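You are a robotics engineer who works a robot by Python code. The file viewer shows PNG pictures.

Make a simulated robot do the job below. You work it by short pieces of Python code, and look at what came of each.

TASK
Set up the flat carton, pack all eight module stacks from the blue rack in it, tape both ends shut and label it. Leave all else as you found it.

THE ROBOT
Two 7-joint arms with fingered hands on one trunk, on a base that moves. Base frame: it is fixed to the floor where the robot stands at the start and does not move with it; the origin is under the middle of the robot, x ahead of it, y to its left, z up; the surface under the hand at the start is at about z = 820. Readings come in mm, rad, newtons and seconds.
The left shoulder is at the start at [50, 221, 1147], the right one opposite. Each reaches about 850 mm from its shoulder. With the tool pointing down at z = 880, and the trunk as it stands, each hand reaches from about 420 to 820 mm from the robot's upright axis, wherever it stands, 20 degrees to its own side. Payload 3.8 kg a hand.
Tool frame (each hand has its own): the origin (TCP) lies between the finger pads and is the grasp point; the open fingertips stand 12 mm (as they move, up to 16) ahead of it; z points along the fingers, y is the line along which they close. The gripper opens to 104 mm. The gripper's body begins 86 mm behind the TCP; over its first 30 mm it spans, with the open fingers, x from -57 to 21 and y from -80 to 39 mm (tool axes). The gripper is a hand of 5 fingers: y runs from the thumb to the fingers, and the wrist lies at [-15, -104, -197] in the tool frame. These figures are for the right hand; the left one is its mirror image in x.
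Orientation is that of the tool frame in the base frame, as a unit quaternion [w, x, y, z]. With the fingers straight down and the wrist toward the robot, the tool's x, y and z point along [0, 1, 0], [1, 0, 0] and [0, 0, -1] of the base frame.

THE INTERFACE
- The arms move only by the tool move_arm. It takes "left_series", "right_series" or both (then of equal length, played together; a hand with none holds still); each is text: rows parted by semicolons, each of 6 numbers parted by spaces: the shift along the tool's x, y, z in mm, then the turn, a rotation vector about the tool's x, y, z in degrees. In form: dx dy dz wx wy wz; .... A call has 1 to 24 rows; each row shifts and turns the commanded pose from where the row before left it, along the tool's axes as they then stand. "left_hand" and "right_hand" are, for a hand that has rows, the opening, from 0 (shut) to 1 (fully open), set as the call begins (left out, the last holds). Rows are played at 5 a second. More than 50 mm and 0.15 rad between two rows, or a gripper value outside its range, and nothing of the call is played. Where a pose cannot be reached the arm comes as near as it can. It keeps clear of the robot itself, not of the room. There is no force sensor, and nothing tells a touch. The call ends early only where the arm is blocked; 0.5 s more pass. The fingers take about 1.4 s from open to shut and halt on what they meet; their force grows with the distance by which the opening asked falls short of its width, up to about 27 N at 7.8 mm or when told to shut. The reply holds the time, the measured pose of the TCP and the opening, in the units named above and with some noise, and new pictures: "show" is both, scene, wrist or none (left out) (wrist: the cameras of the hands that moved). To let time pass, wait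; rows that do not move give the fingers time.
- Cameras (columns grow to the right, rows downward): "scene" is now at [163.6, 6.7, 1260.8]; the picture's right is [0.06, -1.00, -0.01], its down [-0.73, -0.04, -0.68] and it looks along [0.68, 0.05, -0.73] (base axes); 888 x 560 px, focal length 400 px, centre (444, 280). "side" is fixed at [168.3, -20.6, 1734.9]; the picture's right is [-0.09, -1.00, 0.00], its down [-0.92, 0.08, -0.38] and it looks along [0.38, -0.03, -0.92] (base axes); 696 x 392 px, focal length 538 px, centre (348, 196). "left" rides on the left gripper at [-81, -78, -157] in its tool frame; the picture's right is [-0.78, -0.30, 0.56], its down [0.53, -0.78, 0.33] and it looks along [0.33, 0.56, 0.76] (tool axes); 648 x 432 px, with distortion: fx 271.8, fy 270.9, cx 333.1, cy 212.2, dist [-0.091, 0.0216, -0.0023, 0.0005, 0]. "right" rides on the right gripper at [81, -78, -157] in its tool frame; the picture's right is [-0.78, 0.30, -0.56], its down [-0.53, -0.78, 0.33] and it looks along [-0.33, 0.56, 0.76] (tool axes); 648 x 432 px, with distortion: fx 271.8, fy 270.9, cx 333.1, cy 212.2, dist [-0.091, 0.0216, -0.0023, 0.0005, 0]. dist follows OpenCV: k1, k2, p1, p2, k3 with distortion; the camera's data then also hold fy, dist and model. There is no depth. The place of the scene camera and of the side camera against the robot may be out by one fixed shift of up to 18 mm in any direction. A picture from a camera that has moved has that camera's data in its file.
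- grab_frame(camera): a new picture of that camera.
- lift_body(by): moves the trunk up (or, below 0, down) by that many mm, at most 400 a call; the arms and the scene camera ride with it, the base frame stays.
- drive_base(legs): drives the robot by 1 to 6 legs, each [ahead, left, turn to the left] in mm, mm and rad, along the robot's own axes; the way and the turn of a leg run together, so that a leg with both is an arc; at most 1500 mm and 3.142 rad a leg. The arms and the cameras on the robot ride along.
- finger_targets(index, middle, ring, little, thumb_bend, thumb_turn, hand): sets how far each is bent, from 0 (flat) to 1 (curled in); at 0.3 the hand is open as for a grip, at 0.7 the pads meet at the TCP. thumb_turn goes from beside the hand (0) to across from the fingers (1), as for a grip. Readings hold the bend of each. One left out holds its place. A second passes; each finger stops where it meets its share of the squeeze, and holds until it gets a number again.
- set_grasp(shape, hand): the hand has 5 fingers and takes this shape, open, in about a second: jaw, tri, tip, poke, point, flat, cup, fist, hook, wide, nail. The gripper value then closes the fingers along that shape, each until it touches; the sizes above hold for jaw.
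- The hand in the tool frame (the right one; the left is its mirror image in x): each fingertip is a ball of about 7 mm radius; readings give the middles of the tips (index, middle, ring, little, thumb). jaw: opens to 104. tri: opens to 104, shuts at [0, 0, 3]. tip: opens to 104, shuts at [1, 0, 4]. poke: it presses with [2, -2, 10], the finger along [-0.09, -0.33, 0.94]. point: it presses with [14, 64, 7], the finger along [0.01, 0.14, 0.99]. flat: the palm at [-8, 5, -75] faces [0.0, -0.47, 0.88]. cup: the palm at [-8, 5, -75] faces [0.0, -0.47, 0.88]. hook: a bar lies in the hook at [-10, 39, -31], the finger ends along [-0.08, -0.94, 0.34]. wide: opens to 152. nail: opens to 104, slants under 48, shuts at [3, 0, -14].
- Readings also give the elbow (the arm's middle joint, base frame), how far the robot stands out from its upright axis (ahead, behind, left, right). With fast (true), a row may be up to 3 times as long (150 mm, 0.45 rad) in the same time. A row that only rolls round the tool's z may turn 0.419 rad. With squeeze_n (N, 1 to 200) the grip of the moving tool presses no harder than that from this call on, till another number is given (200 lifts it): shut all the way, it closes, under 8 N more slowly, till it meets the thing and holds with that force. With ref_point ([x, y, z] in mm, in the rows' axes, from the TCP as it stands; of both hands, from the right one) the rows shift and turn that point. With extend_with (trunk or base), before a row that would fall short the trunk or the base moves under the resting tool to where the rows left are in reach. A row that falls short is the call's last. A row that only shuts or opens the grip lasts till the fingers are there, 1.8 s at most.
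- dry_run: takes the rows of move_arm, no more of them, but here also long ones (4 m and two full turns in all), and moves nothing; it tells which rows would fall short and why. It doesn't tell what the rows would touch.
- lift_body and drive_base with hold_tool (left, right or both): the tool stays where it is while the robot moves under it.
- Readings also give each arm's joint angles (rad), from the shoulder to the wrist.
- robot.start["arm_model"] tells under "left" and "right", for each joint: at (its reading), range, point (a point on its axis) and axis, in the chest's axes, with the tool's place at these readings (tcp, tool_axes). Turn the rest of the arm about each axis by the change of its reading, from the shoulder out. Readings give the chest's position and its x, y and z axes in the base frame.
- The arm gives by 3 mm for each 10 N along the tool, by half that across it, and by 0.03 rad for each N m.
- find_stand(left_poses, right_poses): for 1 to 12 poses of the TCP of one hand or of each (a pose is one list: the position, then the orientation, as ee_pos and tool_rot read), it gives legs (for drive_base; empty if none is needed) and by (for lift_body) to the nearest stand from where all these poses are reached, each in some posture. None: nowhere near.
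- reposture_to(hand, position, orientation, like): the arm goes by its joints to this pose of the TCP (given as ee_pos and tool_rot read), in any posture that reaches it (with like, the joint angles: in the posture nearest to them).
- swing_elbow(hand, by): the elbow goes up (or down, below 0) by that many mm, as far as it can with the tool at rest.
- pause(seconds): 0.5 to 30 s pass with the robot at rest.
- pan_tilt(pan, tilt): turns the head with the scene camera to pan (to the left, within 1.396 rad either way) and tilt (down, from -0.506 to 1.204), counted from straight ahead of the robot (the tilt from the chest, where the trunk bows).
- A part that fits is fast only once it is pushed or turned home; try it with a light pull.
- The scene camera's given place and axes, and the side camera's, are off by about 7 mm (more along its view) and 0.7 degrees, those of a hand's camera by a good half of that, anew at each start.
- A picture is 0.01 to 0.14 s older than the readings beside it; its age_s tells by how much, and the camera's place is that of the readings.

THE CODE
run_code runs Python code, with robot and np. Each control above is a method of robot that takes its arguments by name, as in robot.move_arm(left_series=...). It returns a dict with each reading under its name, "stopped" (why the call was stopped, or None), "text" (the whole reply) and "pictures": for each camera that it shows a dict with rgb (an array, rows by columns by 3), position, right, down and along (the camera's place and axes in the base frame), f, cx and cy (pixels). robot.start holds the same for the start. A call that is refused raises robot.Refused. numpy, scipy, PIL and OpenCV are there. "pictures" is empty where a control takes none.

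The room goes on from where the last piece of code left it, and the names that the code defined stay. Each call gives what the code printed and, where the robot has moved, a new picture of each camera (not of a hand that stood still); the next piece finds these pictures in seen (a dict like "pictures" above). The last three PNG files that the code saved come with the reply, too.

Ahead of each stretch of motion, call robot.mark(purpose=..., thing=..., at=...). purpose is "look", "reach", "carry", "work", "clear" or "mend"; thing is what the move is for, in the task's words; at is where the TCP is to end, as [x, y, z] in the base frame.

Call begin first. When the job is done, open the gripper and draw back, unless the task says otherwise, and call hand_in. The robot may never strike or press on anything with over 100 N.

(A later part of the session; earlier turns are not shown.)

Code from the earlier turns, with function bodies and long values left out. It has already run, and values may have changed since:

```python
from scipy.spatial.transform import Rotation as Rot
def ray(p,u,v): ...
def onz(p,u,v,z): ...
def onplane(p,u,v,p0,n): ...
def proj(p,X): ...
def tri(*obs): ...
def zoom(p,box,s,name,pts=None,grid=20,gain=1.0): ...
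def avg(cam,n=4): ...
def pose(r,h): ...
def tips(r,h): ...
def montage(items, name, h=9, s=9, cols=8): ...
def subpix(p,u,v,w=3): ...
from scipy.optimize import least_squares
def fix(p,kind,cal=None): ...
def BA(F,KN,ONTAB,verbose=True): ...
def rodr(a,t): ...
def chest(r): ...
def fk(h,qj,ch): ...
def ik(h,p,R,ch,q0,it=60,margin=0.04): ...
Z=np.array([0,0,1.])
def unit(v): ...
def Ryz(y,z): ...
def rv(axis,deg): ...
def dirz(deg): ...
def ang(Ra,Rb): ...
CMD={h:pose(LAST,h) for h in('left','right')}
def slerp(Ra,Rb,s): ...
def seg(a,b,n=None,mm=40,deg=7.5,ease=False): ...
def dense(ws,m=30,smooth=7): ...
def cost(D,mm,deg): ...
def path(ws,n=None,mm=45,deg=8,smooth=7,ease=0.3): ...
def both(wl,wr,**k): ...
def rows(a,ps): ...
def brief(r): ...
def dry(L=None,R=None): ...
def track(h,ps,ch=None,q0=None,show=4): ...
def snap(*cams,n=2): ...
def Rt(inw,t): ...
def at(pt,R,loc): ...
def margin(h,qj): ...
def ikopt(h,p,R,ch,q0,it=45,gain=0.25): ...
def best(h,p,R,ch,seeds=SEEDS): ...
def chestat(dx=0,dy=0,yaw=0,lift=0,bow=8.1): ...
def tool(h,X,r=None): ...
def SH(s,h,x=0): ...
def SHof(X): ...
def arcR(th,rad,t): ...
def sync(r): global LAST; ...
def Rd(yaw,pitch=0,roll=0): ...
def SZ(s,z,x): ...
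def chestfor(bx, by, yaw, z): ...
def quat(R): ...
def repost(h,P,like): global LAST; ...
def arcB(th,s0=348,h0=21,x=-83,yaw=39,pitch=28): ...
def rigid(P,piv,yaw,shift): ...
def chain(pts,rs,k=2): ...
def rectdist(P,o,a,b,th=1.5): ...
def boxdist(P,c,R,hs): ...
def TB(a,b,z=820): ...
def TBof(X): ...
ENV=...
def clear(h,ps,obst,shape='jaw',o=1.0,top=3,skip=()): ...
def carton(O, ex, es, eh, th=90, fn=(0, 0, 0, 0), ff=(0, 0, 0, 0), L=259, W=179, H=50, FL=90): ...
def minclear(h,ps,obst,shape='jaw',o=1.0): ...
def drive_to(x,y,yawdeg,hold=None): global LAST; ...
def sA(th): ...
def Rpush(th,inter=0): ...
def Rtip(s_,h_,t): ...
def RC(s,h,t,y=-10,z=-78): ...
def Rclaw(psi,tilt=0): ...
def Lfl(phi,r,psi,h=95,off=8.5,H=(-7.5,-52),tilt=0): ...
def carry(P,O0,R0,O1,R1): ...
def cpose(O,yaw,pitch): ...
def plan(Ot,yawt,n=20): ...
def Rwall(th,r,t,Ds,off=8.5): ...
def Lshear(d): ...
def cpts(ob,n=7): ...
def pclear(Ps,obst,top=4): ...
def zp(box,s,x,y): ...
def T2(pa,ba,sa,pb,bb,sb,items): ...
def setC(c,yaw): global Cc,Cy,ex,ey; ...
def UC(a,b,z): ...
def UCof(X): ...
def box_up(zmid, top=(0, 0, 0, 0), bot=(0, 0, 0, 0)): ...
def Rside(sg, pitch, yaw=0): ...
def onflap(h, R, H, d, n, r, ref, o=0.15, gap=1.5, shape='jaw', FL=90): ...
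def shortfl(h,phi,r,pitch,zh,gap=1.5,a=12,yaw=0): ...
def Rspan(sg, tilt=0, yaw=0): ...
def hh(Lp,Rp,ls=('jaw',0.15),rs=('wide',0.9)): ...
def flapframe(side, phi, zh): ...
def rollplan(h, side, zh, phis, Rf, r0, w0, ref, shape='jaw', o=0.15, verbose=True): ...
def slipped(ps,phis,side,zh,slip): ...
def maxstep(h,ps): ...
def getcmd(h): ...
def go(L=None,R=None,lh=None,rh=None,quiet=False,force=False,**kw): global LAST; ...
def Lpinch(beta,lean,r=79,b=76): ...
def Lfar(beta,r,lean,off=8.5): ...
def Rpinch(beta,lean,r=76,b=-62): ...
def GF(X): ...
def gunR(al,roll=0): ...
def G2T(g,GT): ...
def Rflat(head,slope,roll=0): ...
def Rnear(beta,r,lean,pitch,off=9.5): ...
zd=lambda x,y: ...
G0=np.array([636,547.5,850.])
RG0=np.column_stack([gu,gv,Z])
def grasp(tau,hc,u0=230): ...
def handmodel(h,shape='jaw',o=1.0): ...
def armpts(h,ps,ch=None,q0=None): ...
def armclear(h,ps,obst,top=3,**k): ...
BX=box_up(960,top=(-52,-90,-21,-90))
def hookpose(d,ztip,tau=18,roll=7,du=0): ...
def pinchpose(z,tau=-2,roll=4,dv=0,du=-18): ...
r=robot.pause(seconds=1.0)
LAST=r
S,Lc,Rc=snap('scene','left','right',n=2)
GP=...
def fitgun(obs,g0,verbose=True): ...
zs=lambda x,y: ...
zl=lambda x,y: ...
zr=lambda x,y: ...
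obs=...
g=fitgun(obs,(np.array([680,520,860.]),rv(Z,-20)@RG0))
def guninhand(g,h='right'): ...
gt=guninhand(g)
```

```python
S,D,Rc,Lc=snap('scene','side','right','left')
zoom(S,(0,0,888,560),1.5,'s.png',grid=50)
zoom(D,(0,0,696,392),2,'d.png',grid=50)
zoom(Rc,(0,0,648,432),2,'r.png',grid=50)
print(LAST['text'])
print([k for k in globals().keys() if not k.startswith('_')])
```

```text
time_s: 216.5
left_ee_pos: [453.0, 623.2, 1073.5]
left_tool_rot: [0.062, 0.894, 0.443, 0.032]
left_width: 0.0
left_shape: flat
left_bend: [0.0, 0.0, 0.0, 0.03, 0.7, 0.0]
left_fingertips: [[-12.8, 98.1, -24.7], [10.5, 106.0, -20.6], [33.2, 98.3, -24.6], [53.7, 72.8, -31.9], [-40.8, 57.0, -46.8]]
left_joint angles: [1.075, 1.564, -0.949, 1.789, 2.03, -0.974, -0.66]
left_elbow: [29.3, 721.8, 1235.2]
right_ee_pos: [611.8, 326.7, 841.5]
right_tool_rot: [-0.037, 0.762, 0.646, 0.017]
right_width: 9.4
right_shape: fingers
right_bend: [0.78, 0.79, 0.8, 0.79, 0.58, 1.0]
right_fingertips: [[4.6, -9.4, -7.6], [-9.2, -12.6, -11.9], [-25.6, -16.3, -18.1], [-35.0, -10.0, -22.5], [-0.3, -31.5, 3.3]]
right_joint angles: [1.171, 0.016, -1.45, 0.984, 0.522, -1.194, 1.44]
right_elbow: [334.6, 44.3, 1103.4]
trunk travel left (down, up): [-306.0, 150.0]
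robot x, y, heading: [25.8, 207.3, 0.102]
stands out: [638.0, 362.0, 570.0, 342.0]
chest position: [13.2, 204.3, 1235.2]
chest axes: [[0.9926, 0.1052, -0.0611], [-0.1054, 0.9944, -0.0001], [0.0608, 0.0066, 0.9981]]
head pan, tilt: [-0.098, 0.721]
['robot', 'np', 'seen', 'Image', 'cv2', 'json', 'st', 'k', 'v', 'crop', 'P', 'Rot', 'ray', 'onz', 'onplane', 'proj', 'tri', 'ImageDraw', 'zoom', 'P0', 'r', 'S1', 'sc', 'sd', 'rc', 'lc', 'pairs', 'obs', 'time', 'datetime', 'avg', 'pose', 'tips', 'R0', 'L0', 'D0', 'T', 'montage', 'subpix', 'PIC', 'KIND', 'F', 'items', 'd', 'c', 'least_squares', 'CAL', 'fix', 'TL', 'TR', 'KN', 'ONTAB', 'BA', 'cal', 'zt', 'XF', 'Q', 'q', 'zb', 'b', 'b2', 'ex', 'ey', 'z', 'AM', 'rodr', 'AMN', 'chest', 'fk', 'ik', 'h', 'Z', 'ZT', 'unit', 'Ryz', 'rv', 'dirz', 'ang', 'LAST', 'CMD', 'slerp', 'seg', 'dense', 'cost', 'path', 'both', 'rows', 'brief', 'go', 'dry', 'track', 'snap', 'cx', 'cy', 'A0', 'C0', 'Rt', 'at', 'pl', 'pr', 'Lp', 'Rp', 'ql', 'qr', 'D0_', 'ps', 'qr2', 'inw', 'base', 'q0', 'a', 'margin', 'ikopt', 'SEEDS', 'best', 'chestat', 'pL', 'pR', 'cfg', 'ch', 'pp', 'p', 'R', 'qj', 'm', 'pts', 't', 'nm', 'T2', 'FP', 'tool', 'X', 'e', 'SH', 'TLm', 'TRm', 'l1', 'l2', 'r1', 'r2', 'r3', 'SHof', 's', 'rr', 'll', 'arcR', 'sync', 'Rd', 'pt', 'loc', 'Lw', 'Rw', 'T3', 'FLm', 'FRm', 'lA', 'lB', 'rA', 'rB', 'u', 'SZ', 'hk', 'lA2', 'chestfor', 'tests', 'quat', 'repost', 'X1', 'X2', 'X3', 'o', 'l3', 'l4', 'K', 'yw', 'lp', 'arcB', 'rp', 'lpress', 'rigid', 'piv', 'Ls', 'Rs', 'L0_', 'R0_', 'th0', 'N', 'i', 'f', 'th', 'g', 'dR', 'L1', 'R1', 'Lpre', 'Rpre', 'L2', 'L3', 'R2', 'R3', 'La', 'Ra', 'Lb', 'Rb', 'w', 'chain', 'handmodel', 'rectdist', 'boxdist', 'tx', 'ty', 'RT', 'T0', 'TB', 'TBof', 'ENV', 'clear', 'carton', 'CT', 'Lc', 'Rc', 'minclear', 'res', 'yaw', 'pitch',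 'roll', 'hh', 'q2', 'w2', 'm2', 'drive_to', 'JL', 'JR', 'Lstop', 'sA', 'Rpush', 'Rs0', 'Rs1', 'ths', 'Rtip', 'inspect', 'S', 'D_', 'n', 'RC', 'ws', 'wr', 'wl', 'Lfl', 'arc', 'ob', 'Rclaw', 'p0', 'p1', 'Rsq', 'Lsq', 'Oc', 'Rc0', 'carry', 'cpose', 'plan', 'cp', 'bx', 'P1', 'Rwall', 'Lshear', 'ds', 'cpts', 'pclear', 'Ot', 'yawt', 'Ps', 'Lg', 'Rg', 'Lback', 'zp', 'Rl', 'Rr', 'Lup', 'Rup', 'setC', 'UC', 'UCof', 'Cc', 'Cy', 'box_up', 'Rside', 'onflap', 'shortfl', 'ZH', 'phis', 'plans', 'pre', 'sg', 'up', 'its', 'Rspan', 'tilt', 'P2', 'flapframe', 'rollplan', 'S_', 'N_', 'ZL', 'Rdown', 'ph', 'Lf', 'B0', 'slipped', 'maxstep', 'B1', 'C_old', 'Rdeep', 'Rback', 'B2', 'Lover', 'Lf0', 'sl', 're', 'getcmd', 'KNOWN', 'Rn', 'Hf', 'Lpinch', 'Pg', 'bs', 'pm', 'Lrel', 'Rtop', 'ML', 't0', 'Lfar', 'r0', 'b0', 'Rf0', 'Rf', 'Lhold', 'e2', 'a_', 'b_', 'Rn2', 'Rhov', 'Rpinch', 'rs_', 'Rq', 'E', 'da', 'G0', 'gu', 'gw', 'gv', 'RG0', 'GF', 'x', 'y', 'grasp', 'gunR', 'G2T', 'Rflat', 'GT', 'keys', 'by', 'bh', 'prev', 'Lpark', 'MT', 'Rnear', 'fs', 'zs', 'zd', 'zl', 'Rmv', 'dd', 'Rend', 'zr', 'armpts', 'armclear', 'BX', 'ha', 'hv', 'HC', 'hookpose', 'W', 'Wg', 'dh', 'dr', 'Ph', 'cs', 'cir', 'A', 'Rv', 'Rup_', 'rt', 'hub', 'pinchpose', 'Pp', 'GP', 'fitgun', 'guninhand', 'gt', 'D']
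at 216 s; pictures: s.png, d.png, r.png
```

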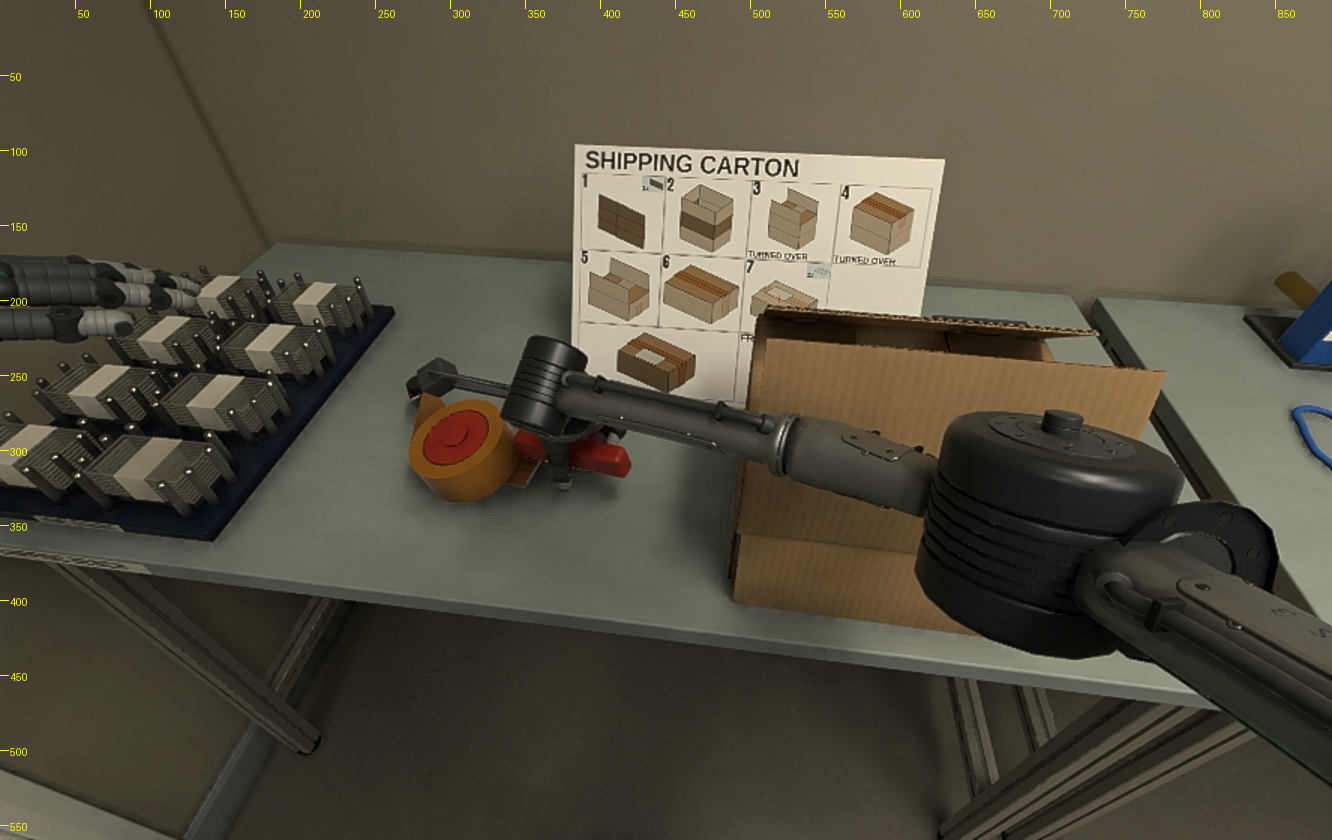

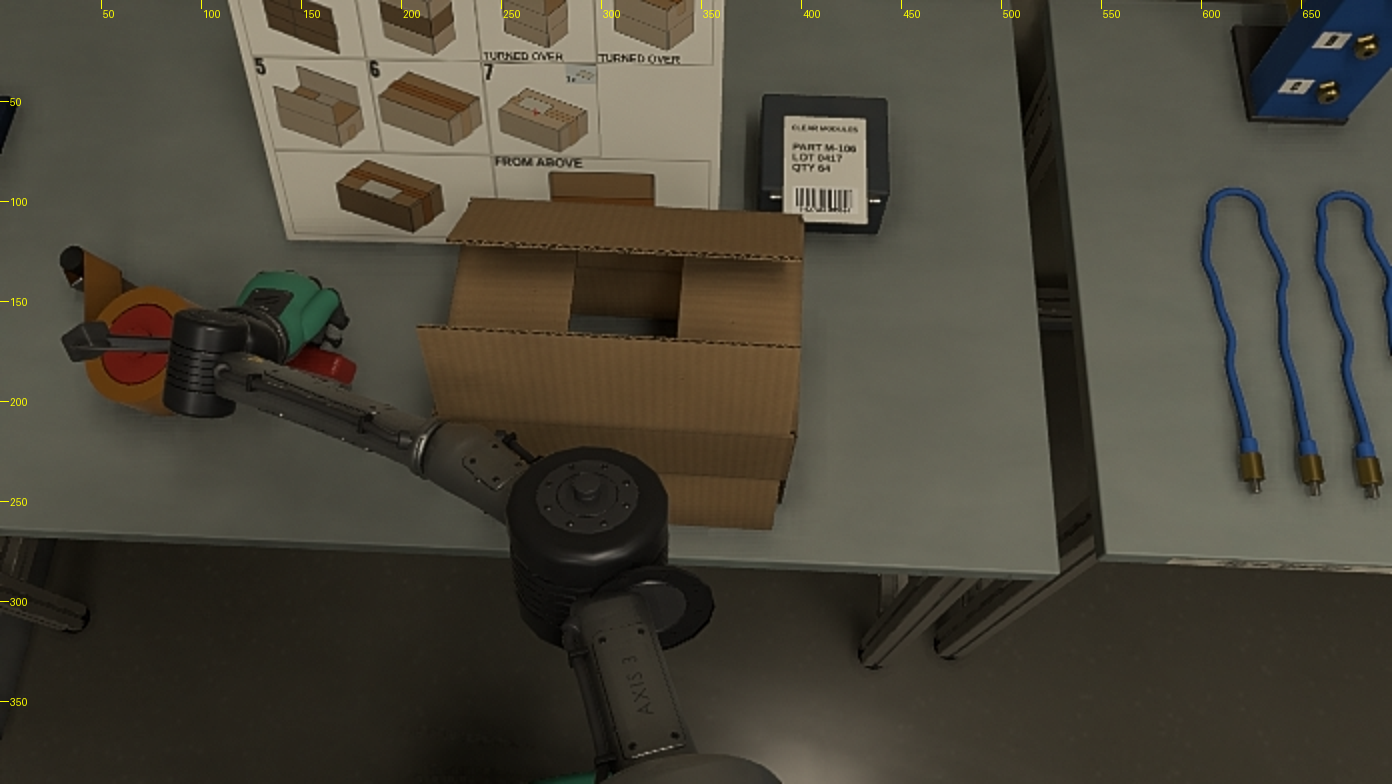

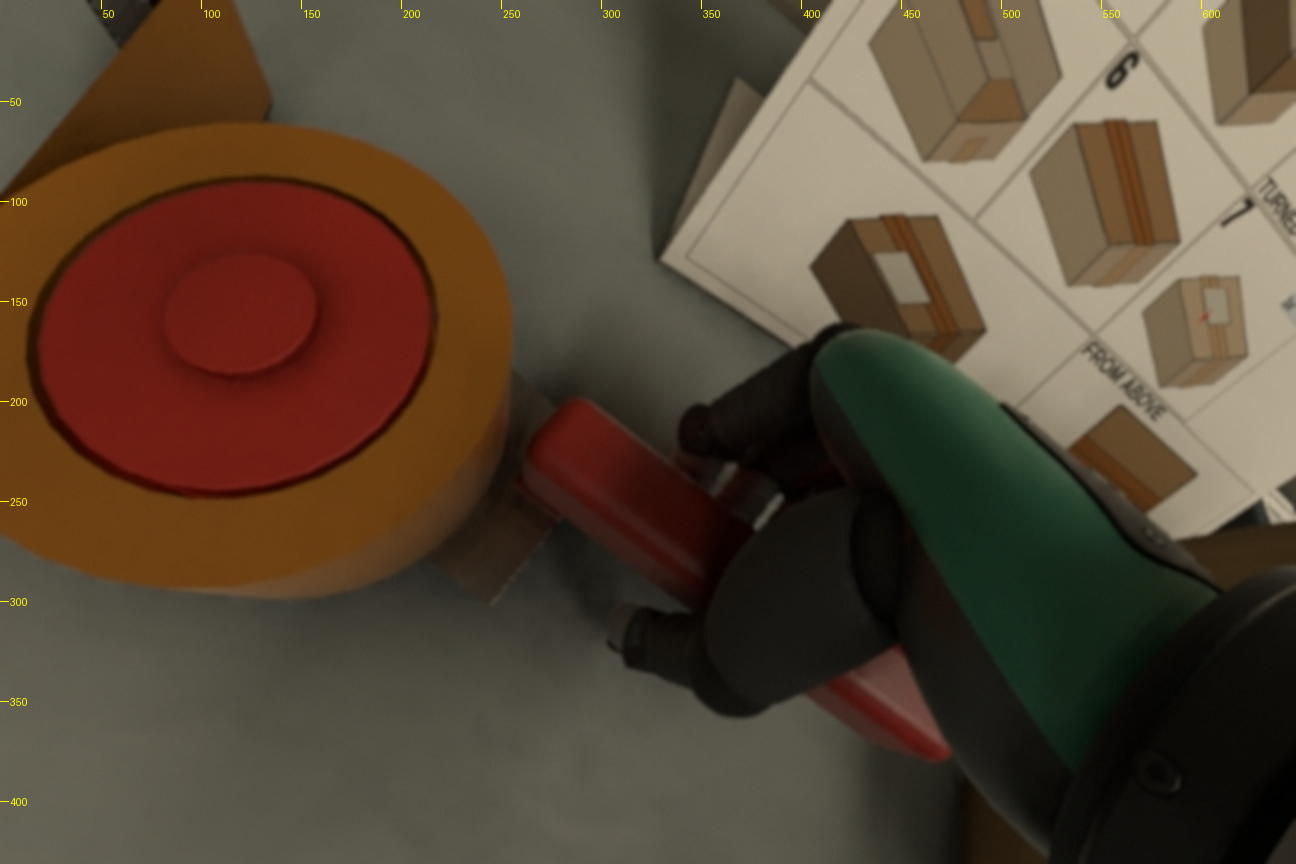

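```python
zoom(Lc,(0,0,648,432),2,'l.png',grid=50,gain=1.3)
zoom(S,(260,210,450,350),7,'s.png',grid=10,gain=1.6)
zoom(Rc,(230,140,520,400),4.5,'r.png',grid=20,gain=2.0)
```

```text
at 216 s; pictures: l.png, s.png, r.png
```

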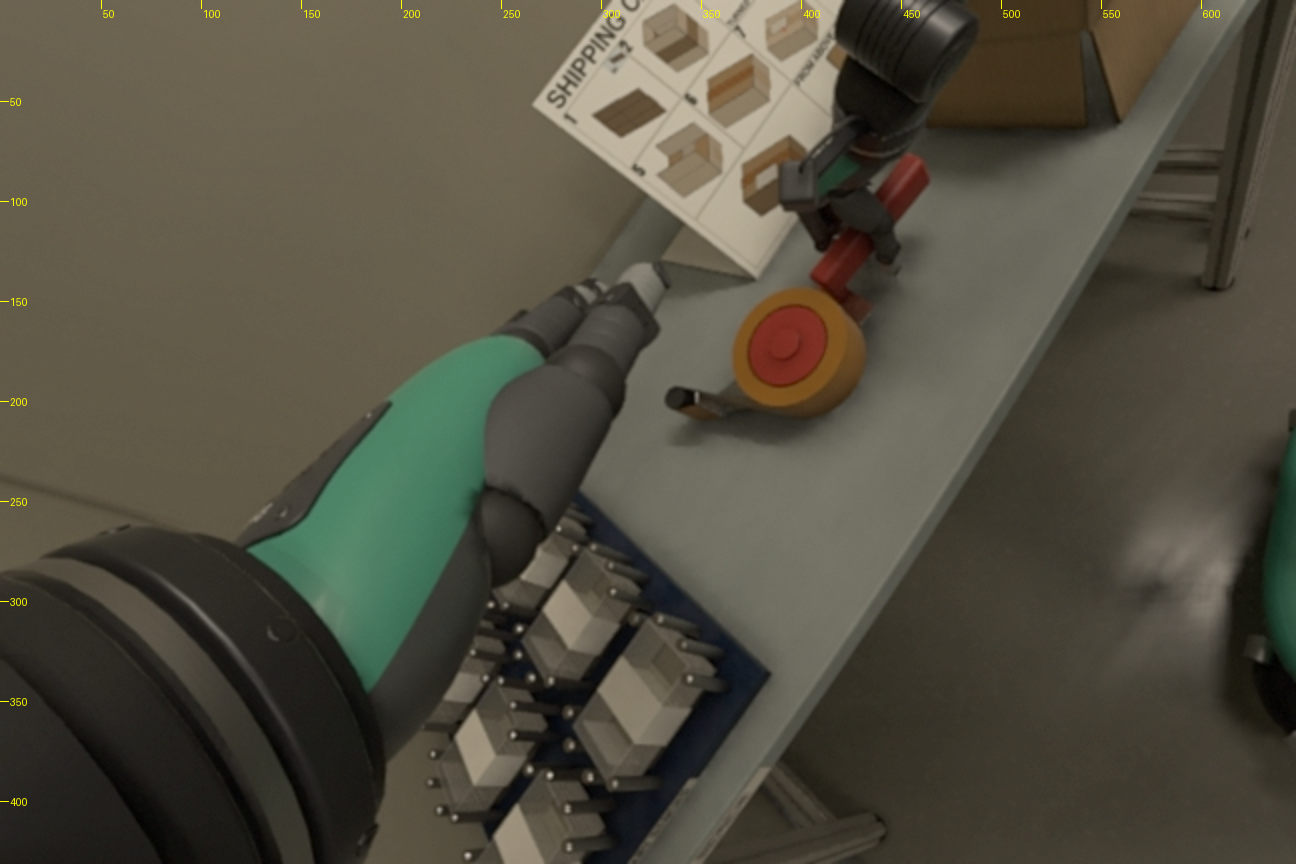

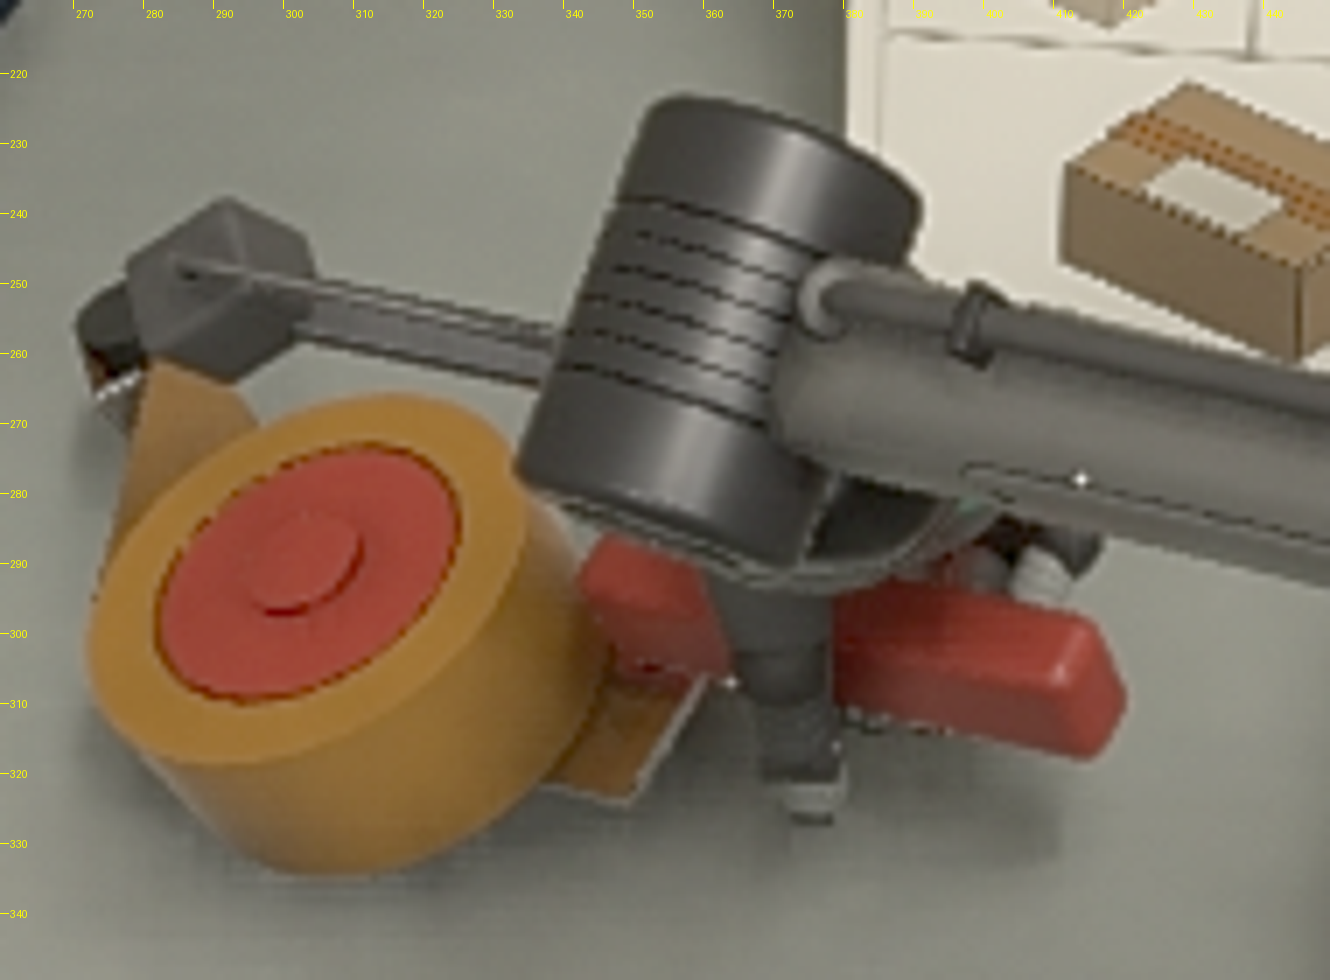

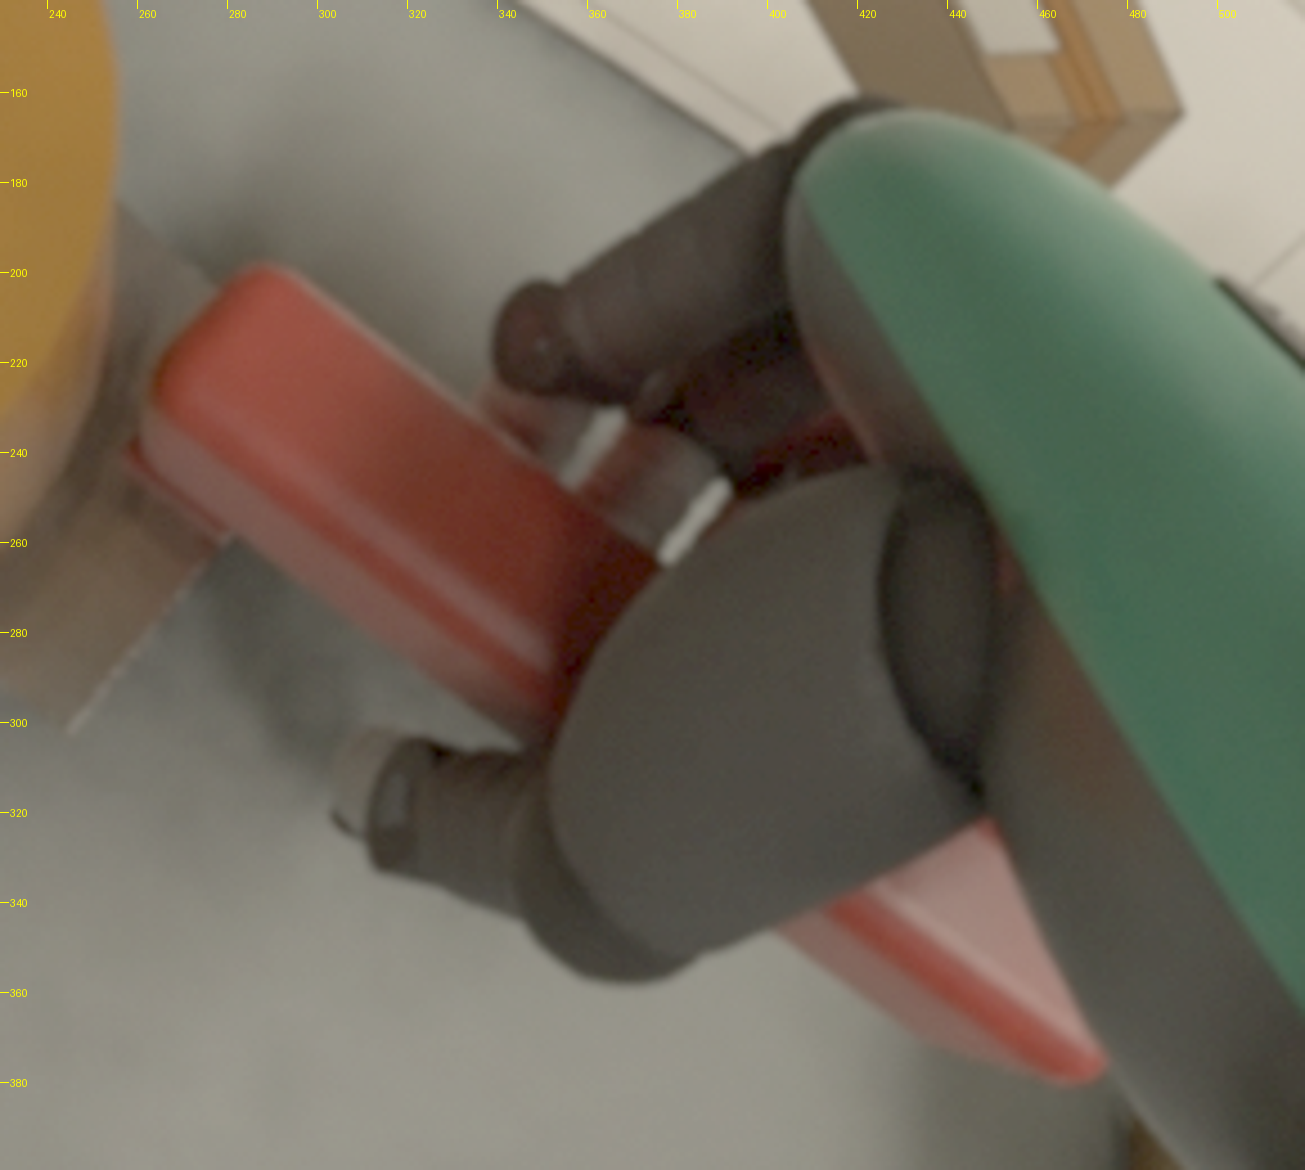

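```python
robot.mark(purpose='reach',thing='tape gun',at=[611,327,842])
r=robot.finger_targets(thumb_bend=0.9,hand='right'); LAST=r
print(r['right_bend'],r['right_fingertips'],r['right_width'])
S,D,Rc,Lc=snap('scene','side','right','left')
zoom(S,(260,210,450,350),6,'s.png',grid=10,gain=1.6)
zoom(Rc,(0,0,648,432),2,'r.png',grid=20,gain=1.8)
zoom(Lc,(320,40,500,230),5,'l.png',grid=20,gain=1.8)
```

```text
[0.77, 0.79, 0.8, 0.79, 0.7, 1.0] [[6.3, -7.6, -6.8], [-9.2, -12.6, -11.9], [-25.7, -16.0, -17.2], [-34.2, -8.4, -23.0], [-0.5, -25.8, 5.5]] 8.4
at 217 s; pictures: scene, side, s.png, r.png, l.png
```

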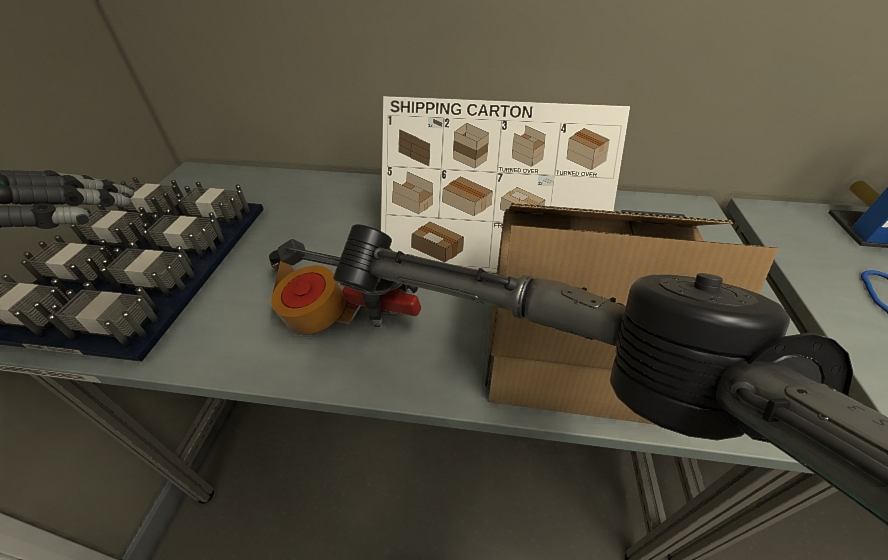

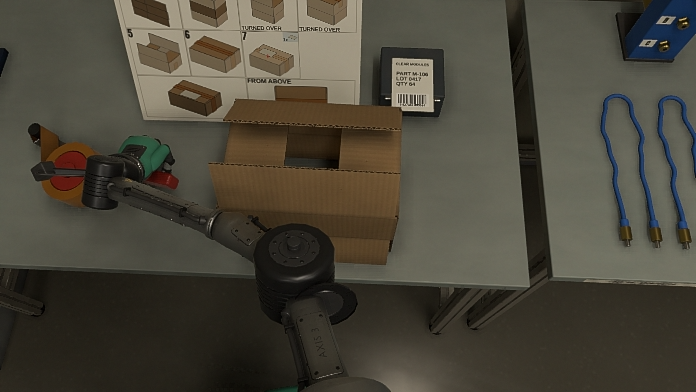

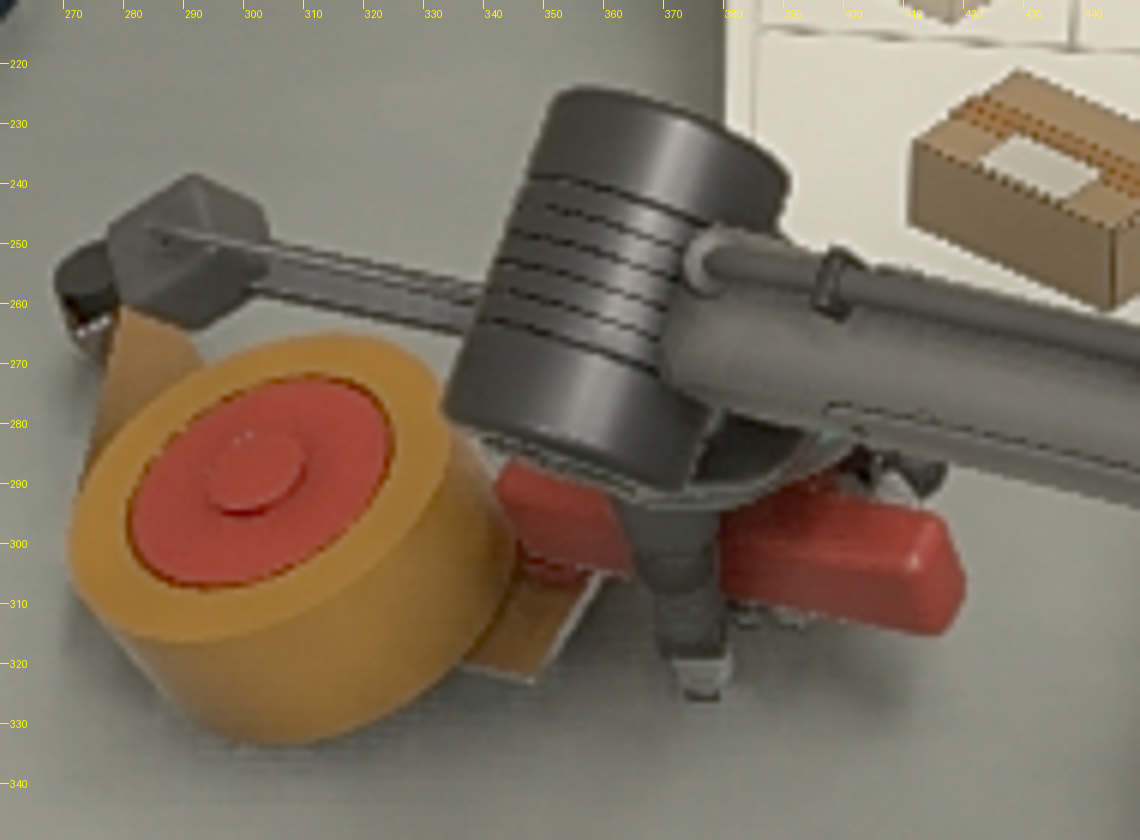

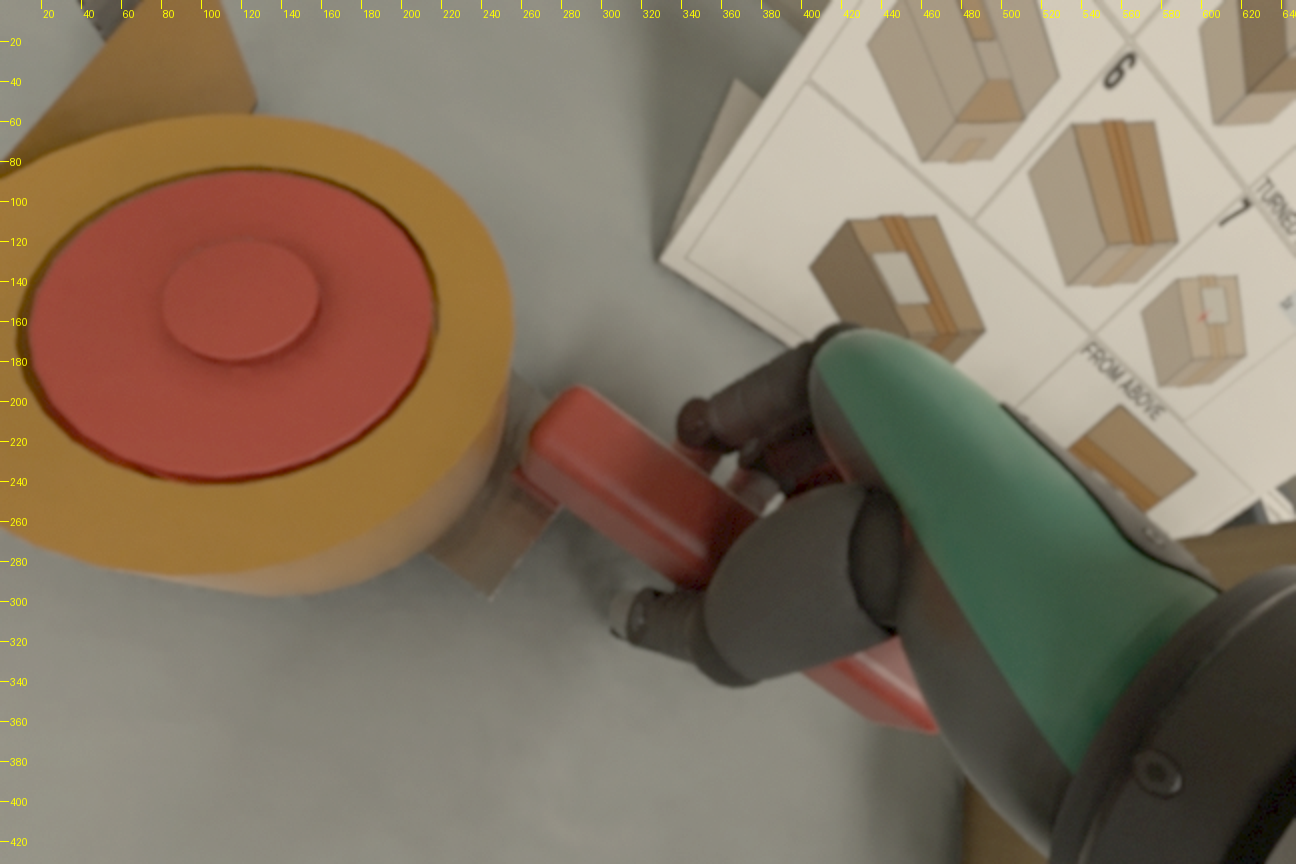

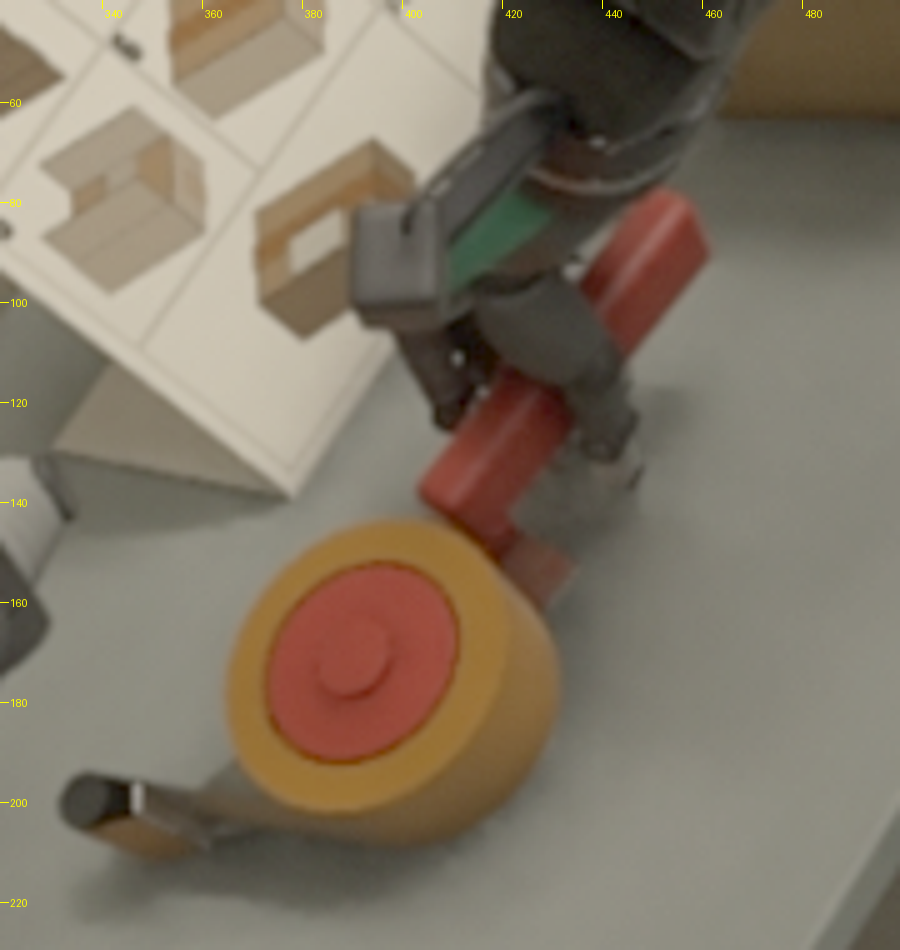

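```python
r=robot.finger_targets(thumb_bend=0.15,hand='right'); LAST=r
print(r['right_bend'],r['right_fingertips'],r['right_width'])
S,D,Rc,Lc=snap('scene','side','right','left')
zoom(S,(260,210,450,350),6,'s.png',grid=10,gain=1.6)
zoom(Rc,(0,0,648,432),2,'r.png',grid=20,gain=1.8)
zoom(Lc,(320,40,500,230),5,'l.png',grid=20,gain=1.8)
```

```text
[0.77, 0.79, 0.8, 0.79, 0.2, 1.0] [[5.7, -7.5, -7.4], [-9.2, -12.6, -11.9], [-25.7, -16.0, -17.2], [-36.1, -9.7, -22.4], [-5.5, -71.8, -3.7]] 49.5
at 219 s; pictures: scene, right, side, s.png, r.png, l.png
```

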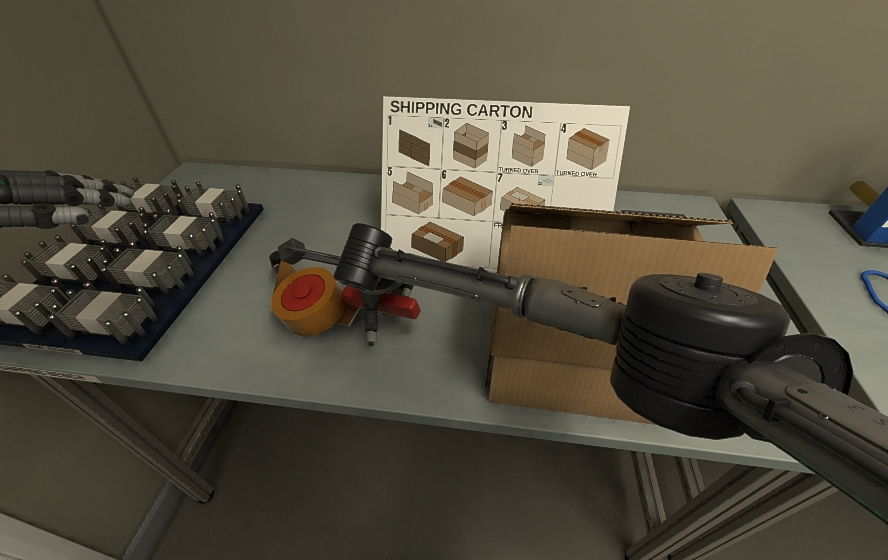

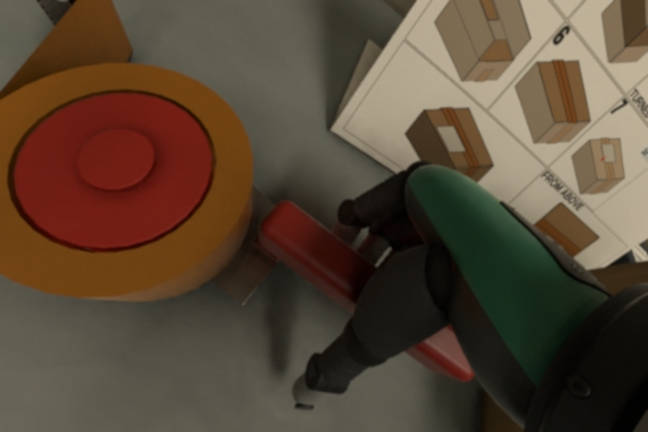

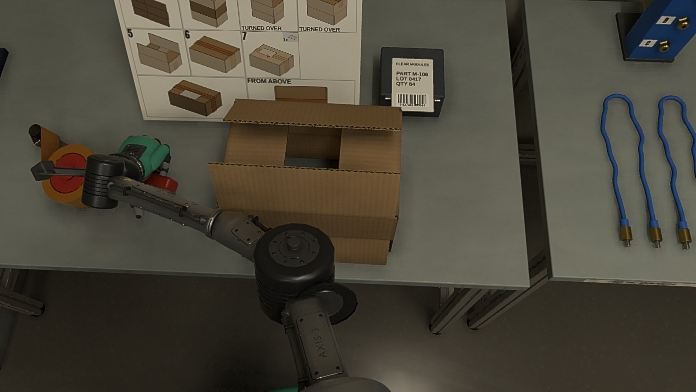

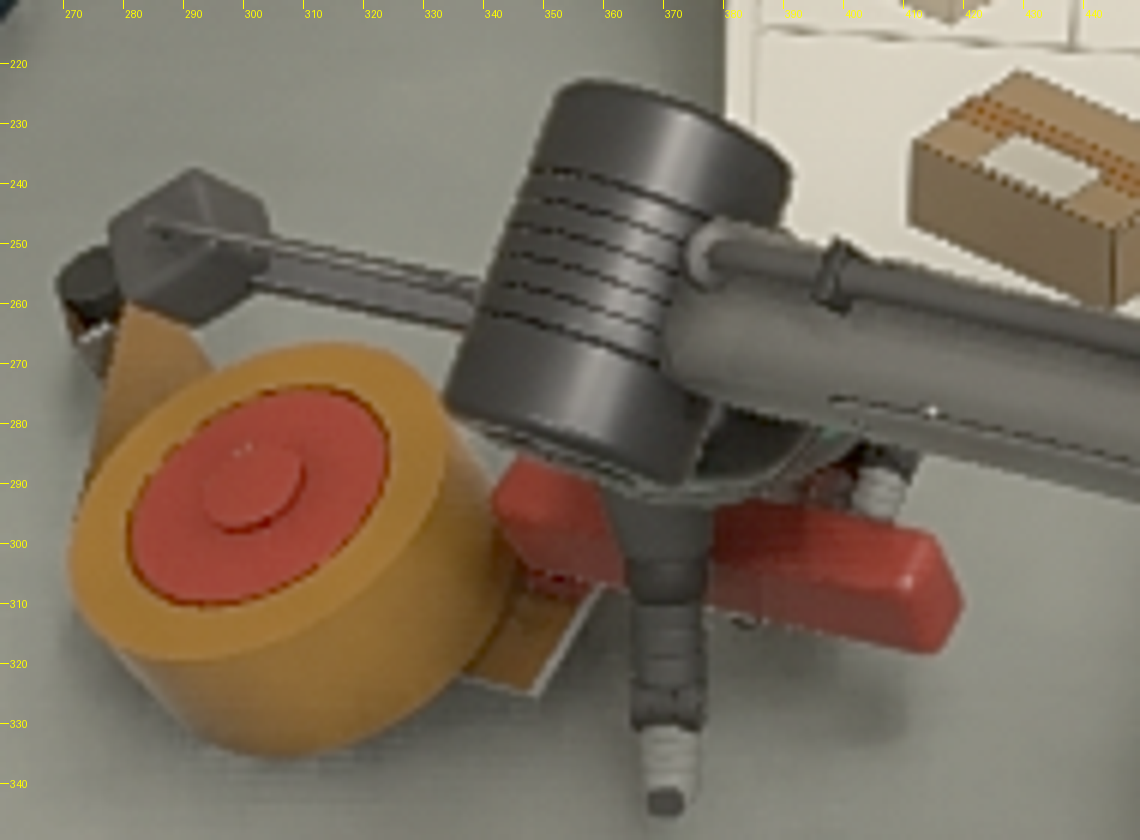

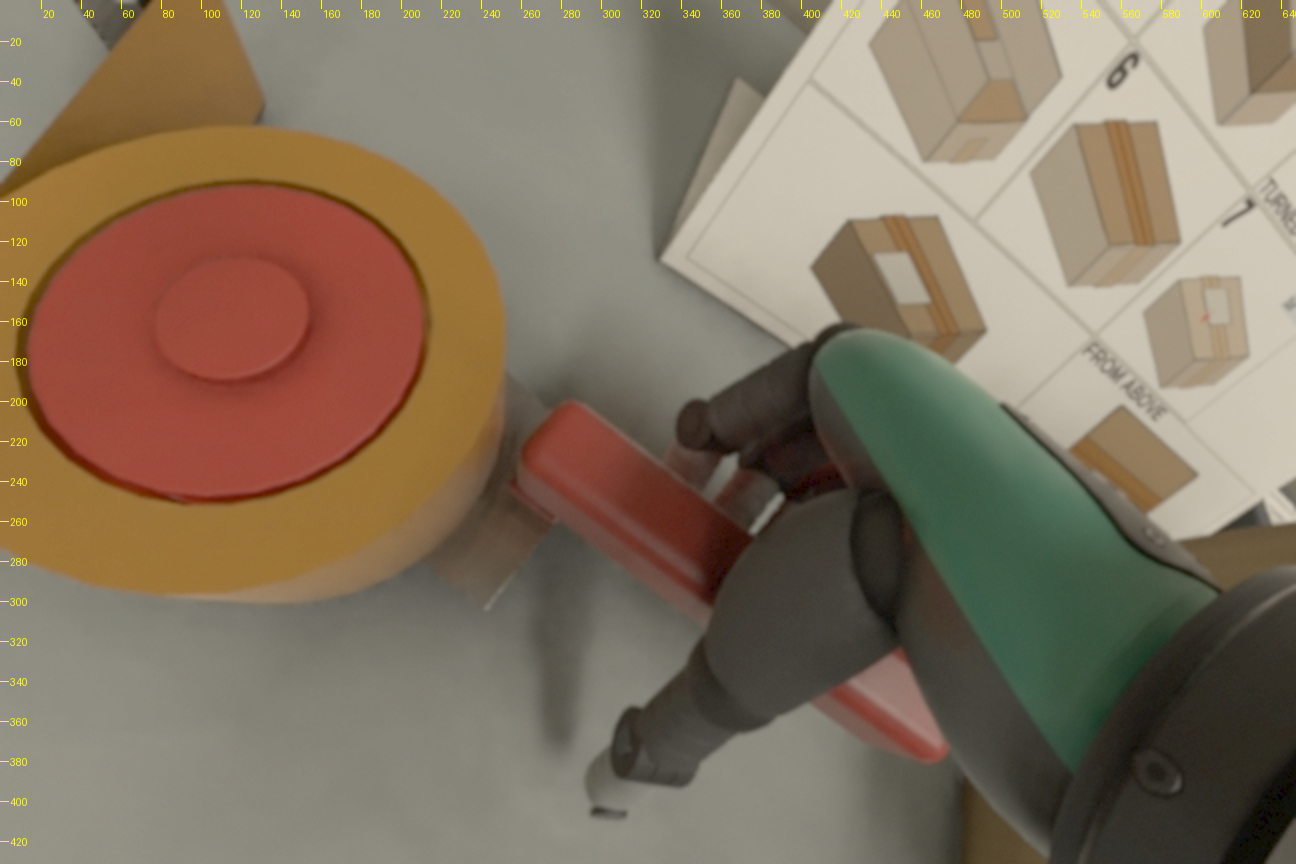

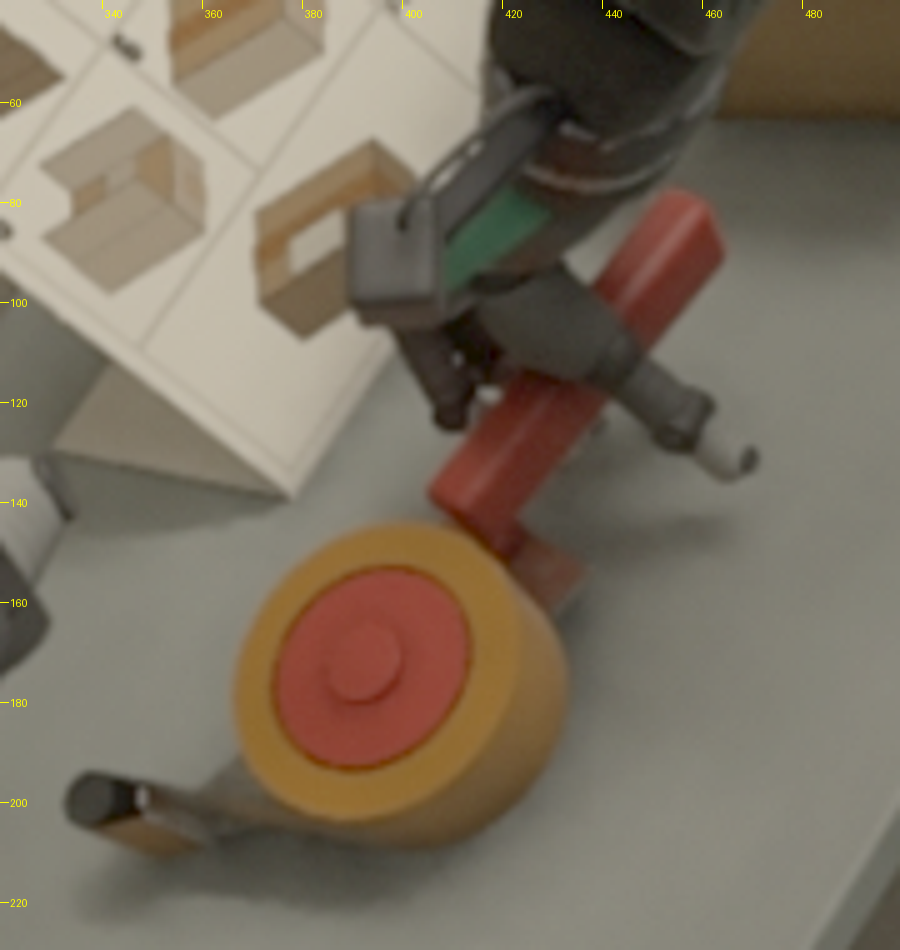

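```python
p,R=pose(LAST,'right'); print(p,np.round(R,3))
print(tips(LAST,'right'))
obs=[('roller',(S,*zp((260,210,450,350),6,88,272))),('roller',(Lc,*zp((320,40,500,230),5,92,795))),
     ('hub',(S,*zp((260,210,450,350),6,253,482))),('hub',(Lc,*zp((320,40,500,230),5,362,660))),('hub',(Rc,*zp((0,0,648,432),2,232,315))),
     ('plate',(S,*zp((260,210,450,350),6,535,693))),('plate',(Rc,*zp((0,0,648,432),2,486,608))),('plate',(Lc,*zp((320,40,500,230),5,588,570)))]
g=fitgun(obs,(G0,RG0)); print(g[0],np.round(g[1],3))
gh=guninhand(g)
for u in(170,200,230,260,290):
    X=np.array([u,(u-230)*np.tan(np.radians(7.5)),15.]); print(u,g[0]+g[1]@X,gh[0]+gh[1]@X)
print(armclear('right',[CMD['right']],BX))
```

```text
[611.7 326.8 841.7] [[ 0.2  1.  -0. ]
 [ 1.  -0.2  0.1]
 [ 0.1 -0.  -1. ]]
[[605.4 333.  849.8]
 [598.  318.8 853.3]
 [592.1 302.7 857.5]
 [596.8 291.1 861.7]
 [540.1 332.6 847.6]]
[('roller', [0.6, 0.5]), ('roller', [-0.3, 0.1]), ('hub', [0.3, -0.9]), ('hub', [0.1, -1.6]), ('hub', [-0.5, -0.1]), ('plate', [1.6, 1.1]), ('plate', [0.2, -0.3]), ('plate', [1.1, 1.0])]
[704.  519.6 853.3] [[-0.5  0.9 -0.1]
 [-0.9 -0.5  0.2]
 [ 0.1  0.2  1. ]]
170 [613.2 377.7 881.7] [ 53.3  -8.1 -35.8]
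200 [602.1 349.7 884.9] [ 24.2 -14.7 -41. ]
230 [590.9 321.8 888.2] [ -4.8 -21.3 -46.3]
260 [579.8 293.8 891.5] [-33.9 -27.9 -51.5]
290 [568.7 265.9 894.8] [-63.  -34.5 -56.7]
right arm clear: [((31, 6, 0), 'BCf'), ((41, 6, 0), 'BC'), ((43, 6, 0), 'AB')]
None
at 219 s; pictures: none, as the robot has not moved
```

```python
r=robot.finger_targets(index=0.77,middle=0.77,ring=0.75,little=0.72,hand='right'); LAST=r
print(r['right_bend'],r['right_fingertips'],r['right_width']); print(tips(r,'right'))
CMD['right']=getcmd('right'); p,R=CMD['right']; print(p)
hx=unit(R[:,0]*[1,1,0]); hy=unit(R[:,1]*[1,1,0])
ps=[(p-Z*8,R),(p-Z*14-hy*2,R),(p-Z*15-hy*12+hx*5,R),(p-Z*15-hy*24+hx*10,R)]
armclear('right',ps,BX); clear('right',ps,{k:ENV[k] for k in('sign',)},'power')
S,Rc,Lc=snap('scene','right','left')
zoom(S,(260,210,450,350),6,'s.png',grid=10,gain=1.6)
zoom(Rc,(0,0,648,432),2,'r.png',grid=20,gain=1.8)
```

```text
[0.76, 0.77, 0.75, 0.72, 0.25, 1.0] [[4.6, -6.9, -5.7], [-10.0, -6.7, -10.0], [-25.5, -4.7, -8.8], [-40.5, 6.0, -15.6], [-5.8, -69.2, -3.2]] 47.9
[[605.8 331.8 848. ]
 [603.7 317.  851.2]
 [603.1 301.6 848.7]
 [611.4 284.5 854. ]
 [542.6 331.8 846.9]]
[610.  325.5 840.7]
right arm clear: [((29, 6, 0), 'BCf'), ((35, 7, 1), 'BC'), ((36, 7, 1), 'AB')]
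right clear: [((84, 'thumb', 1), 'sign')]
at 220 s; pictures: scene, side, s.png, r.png
```

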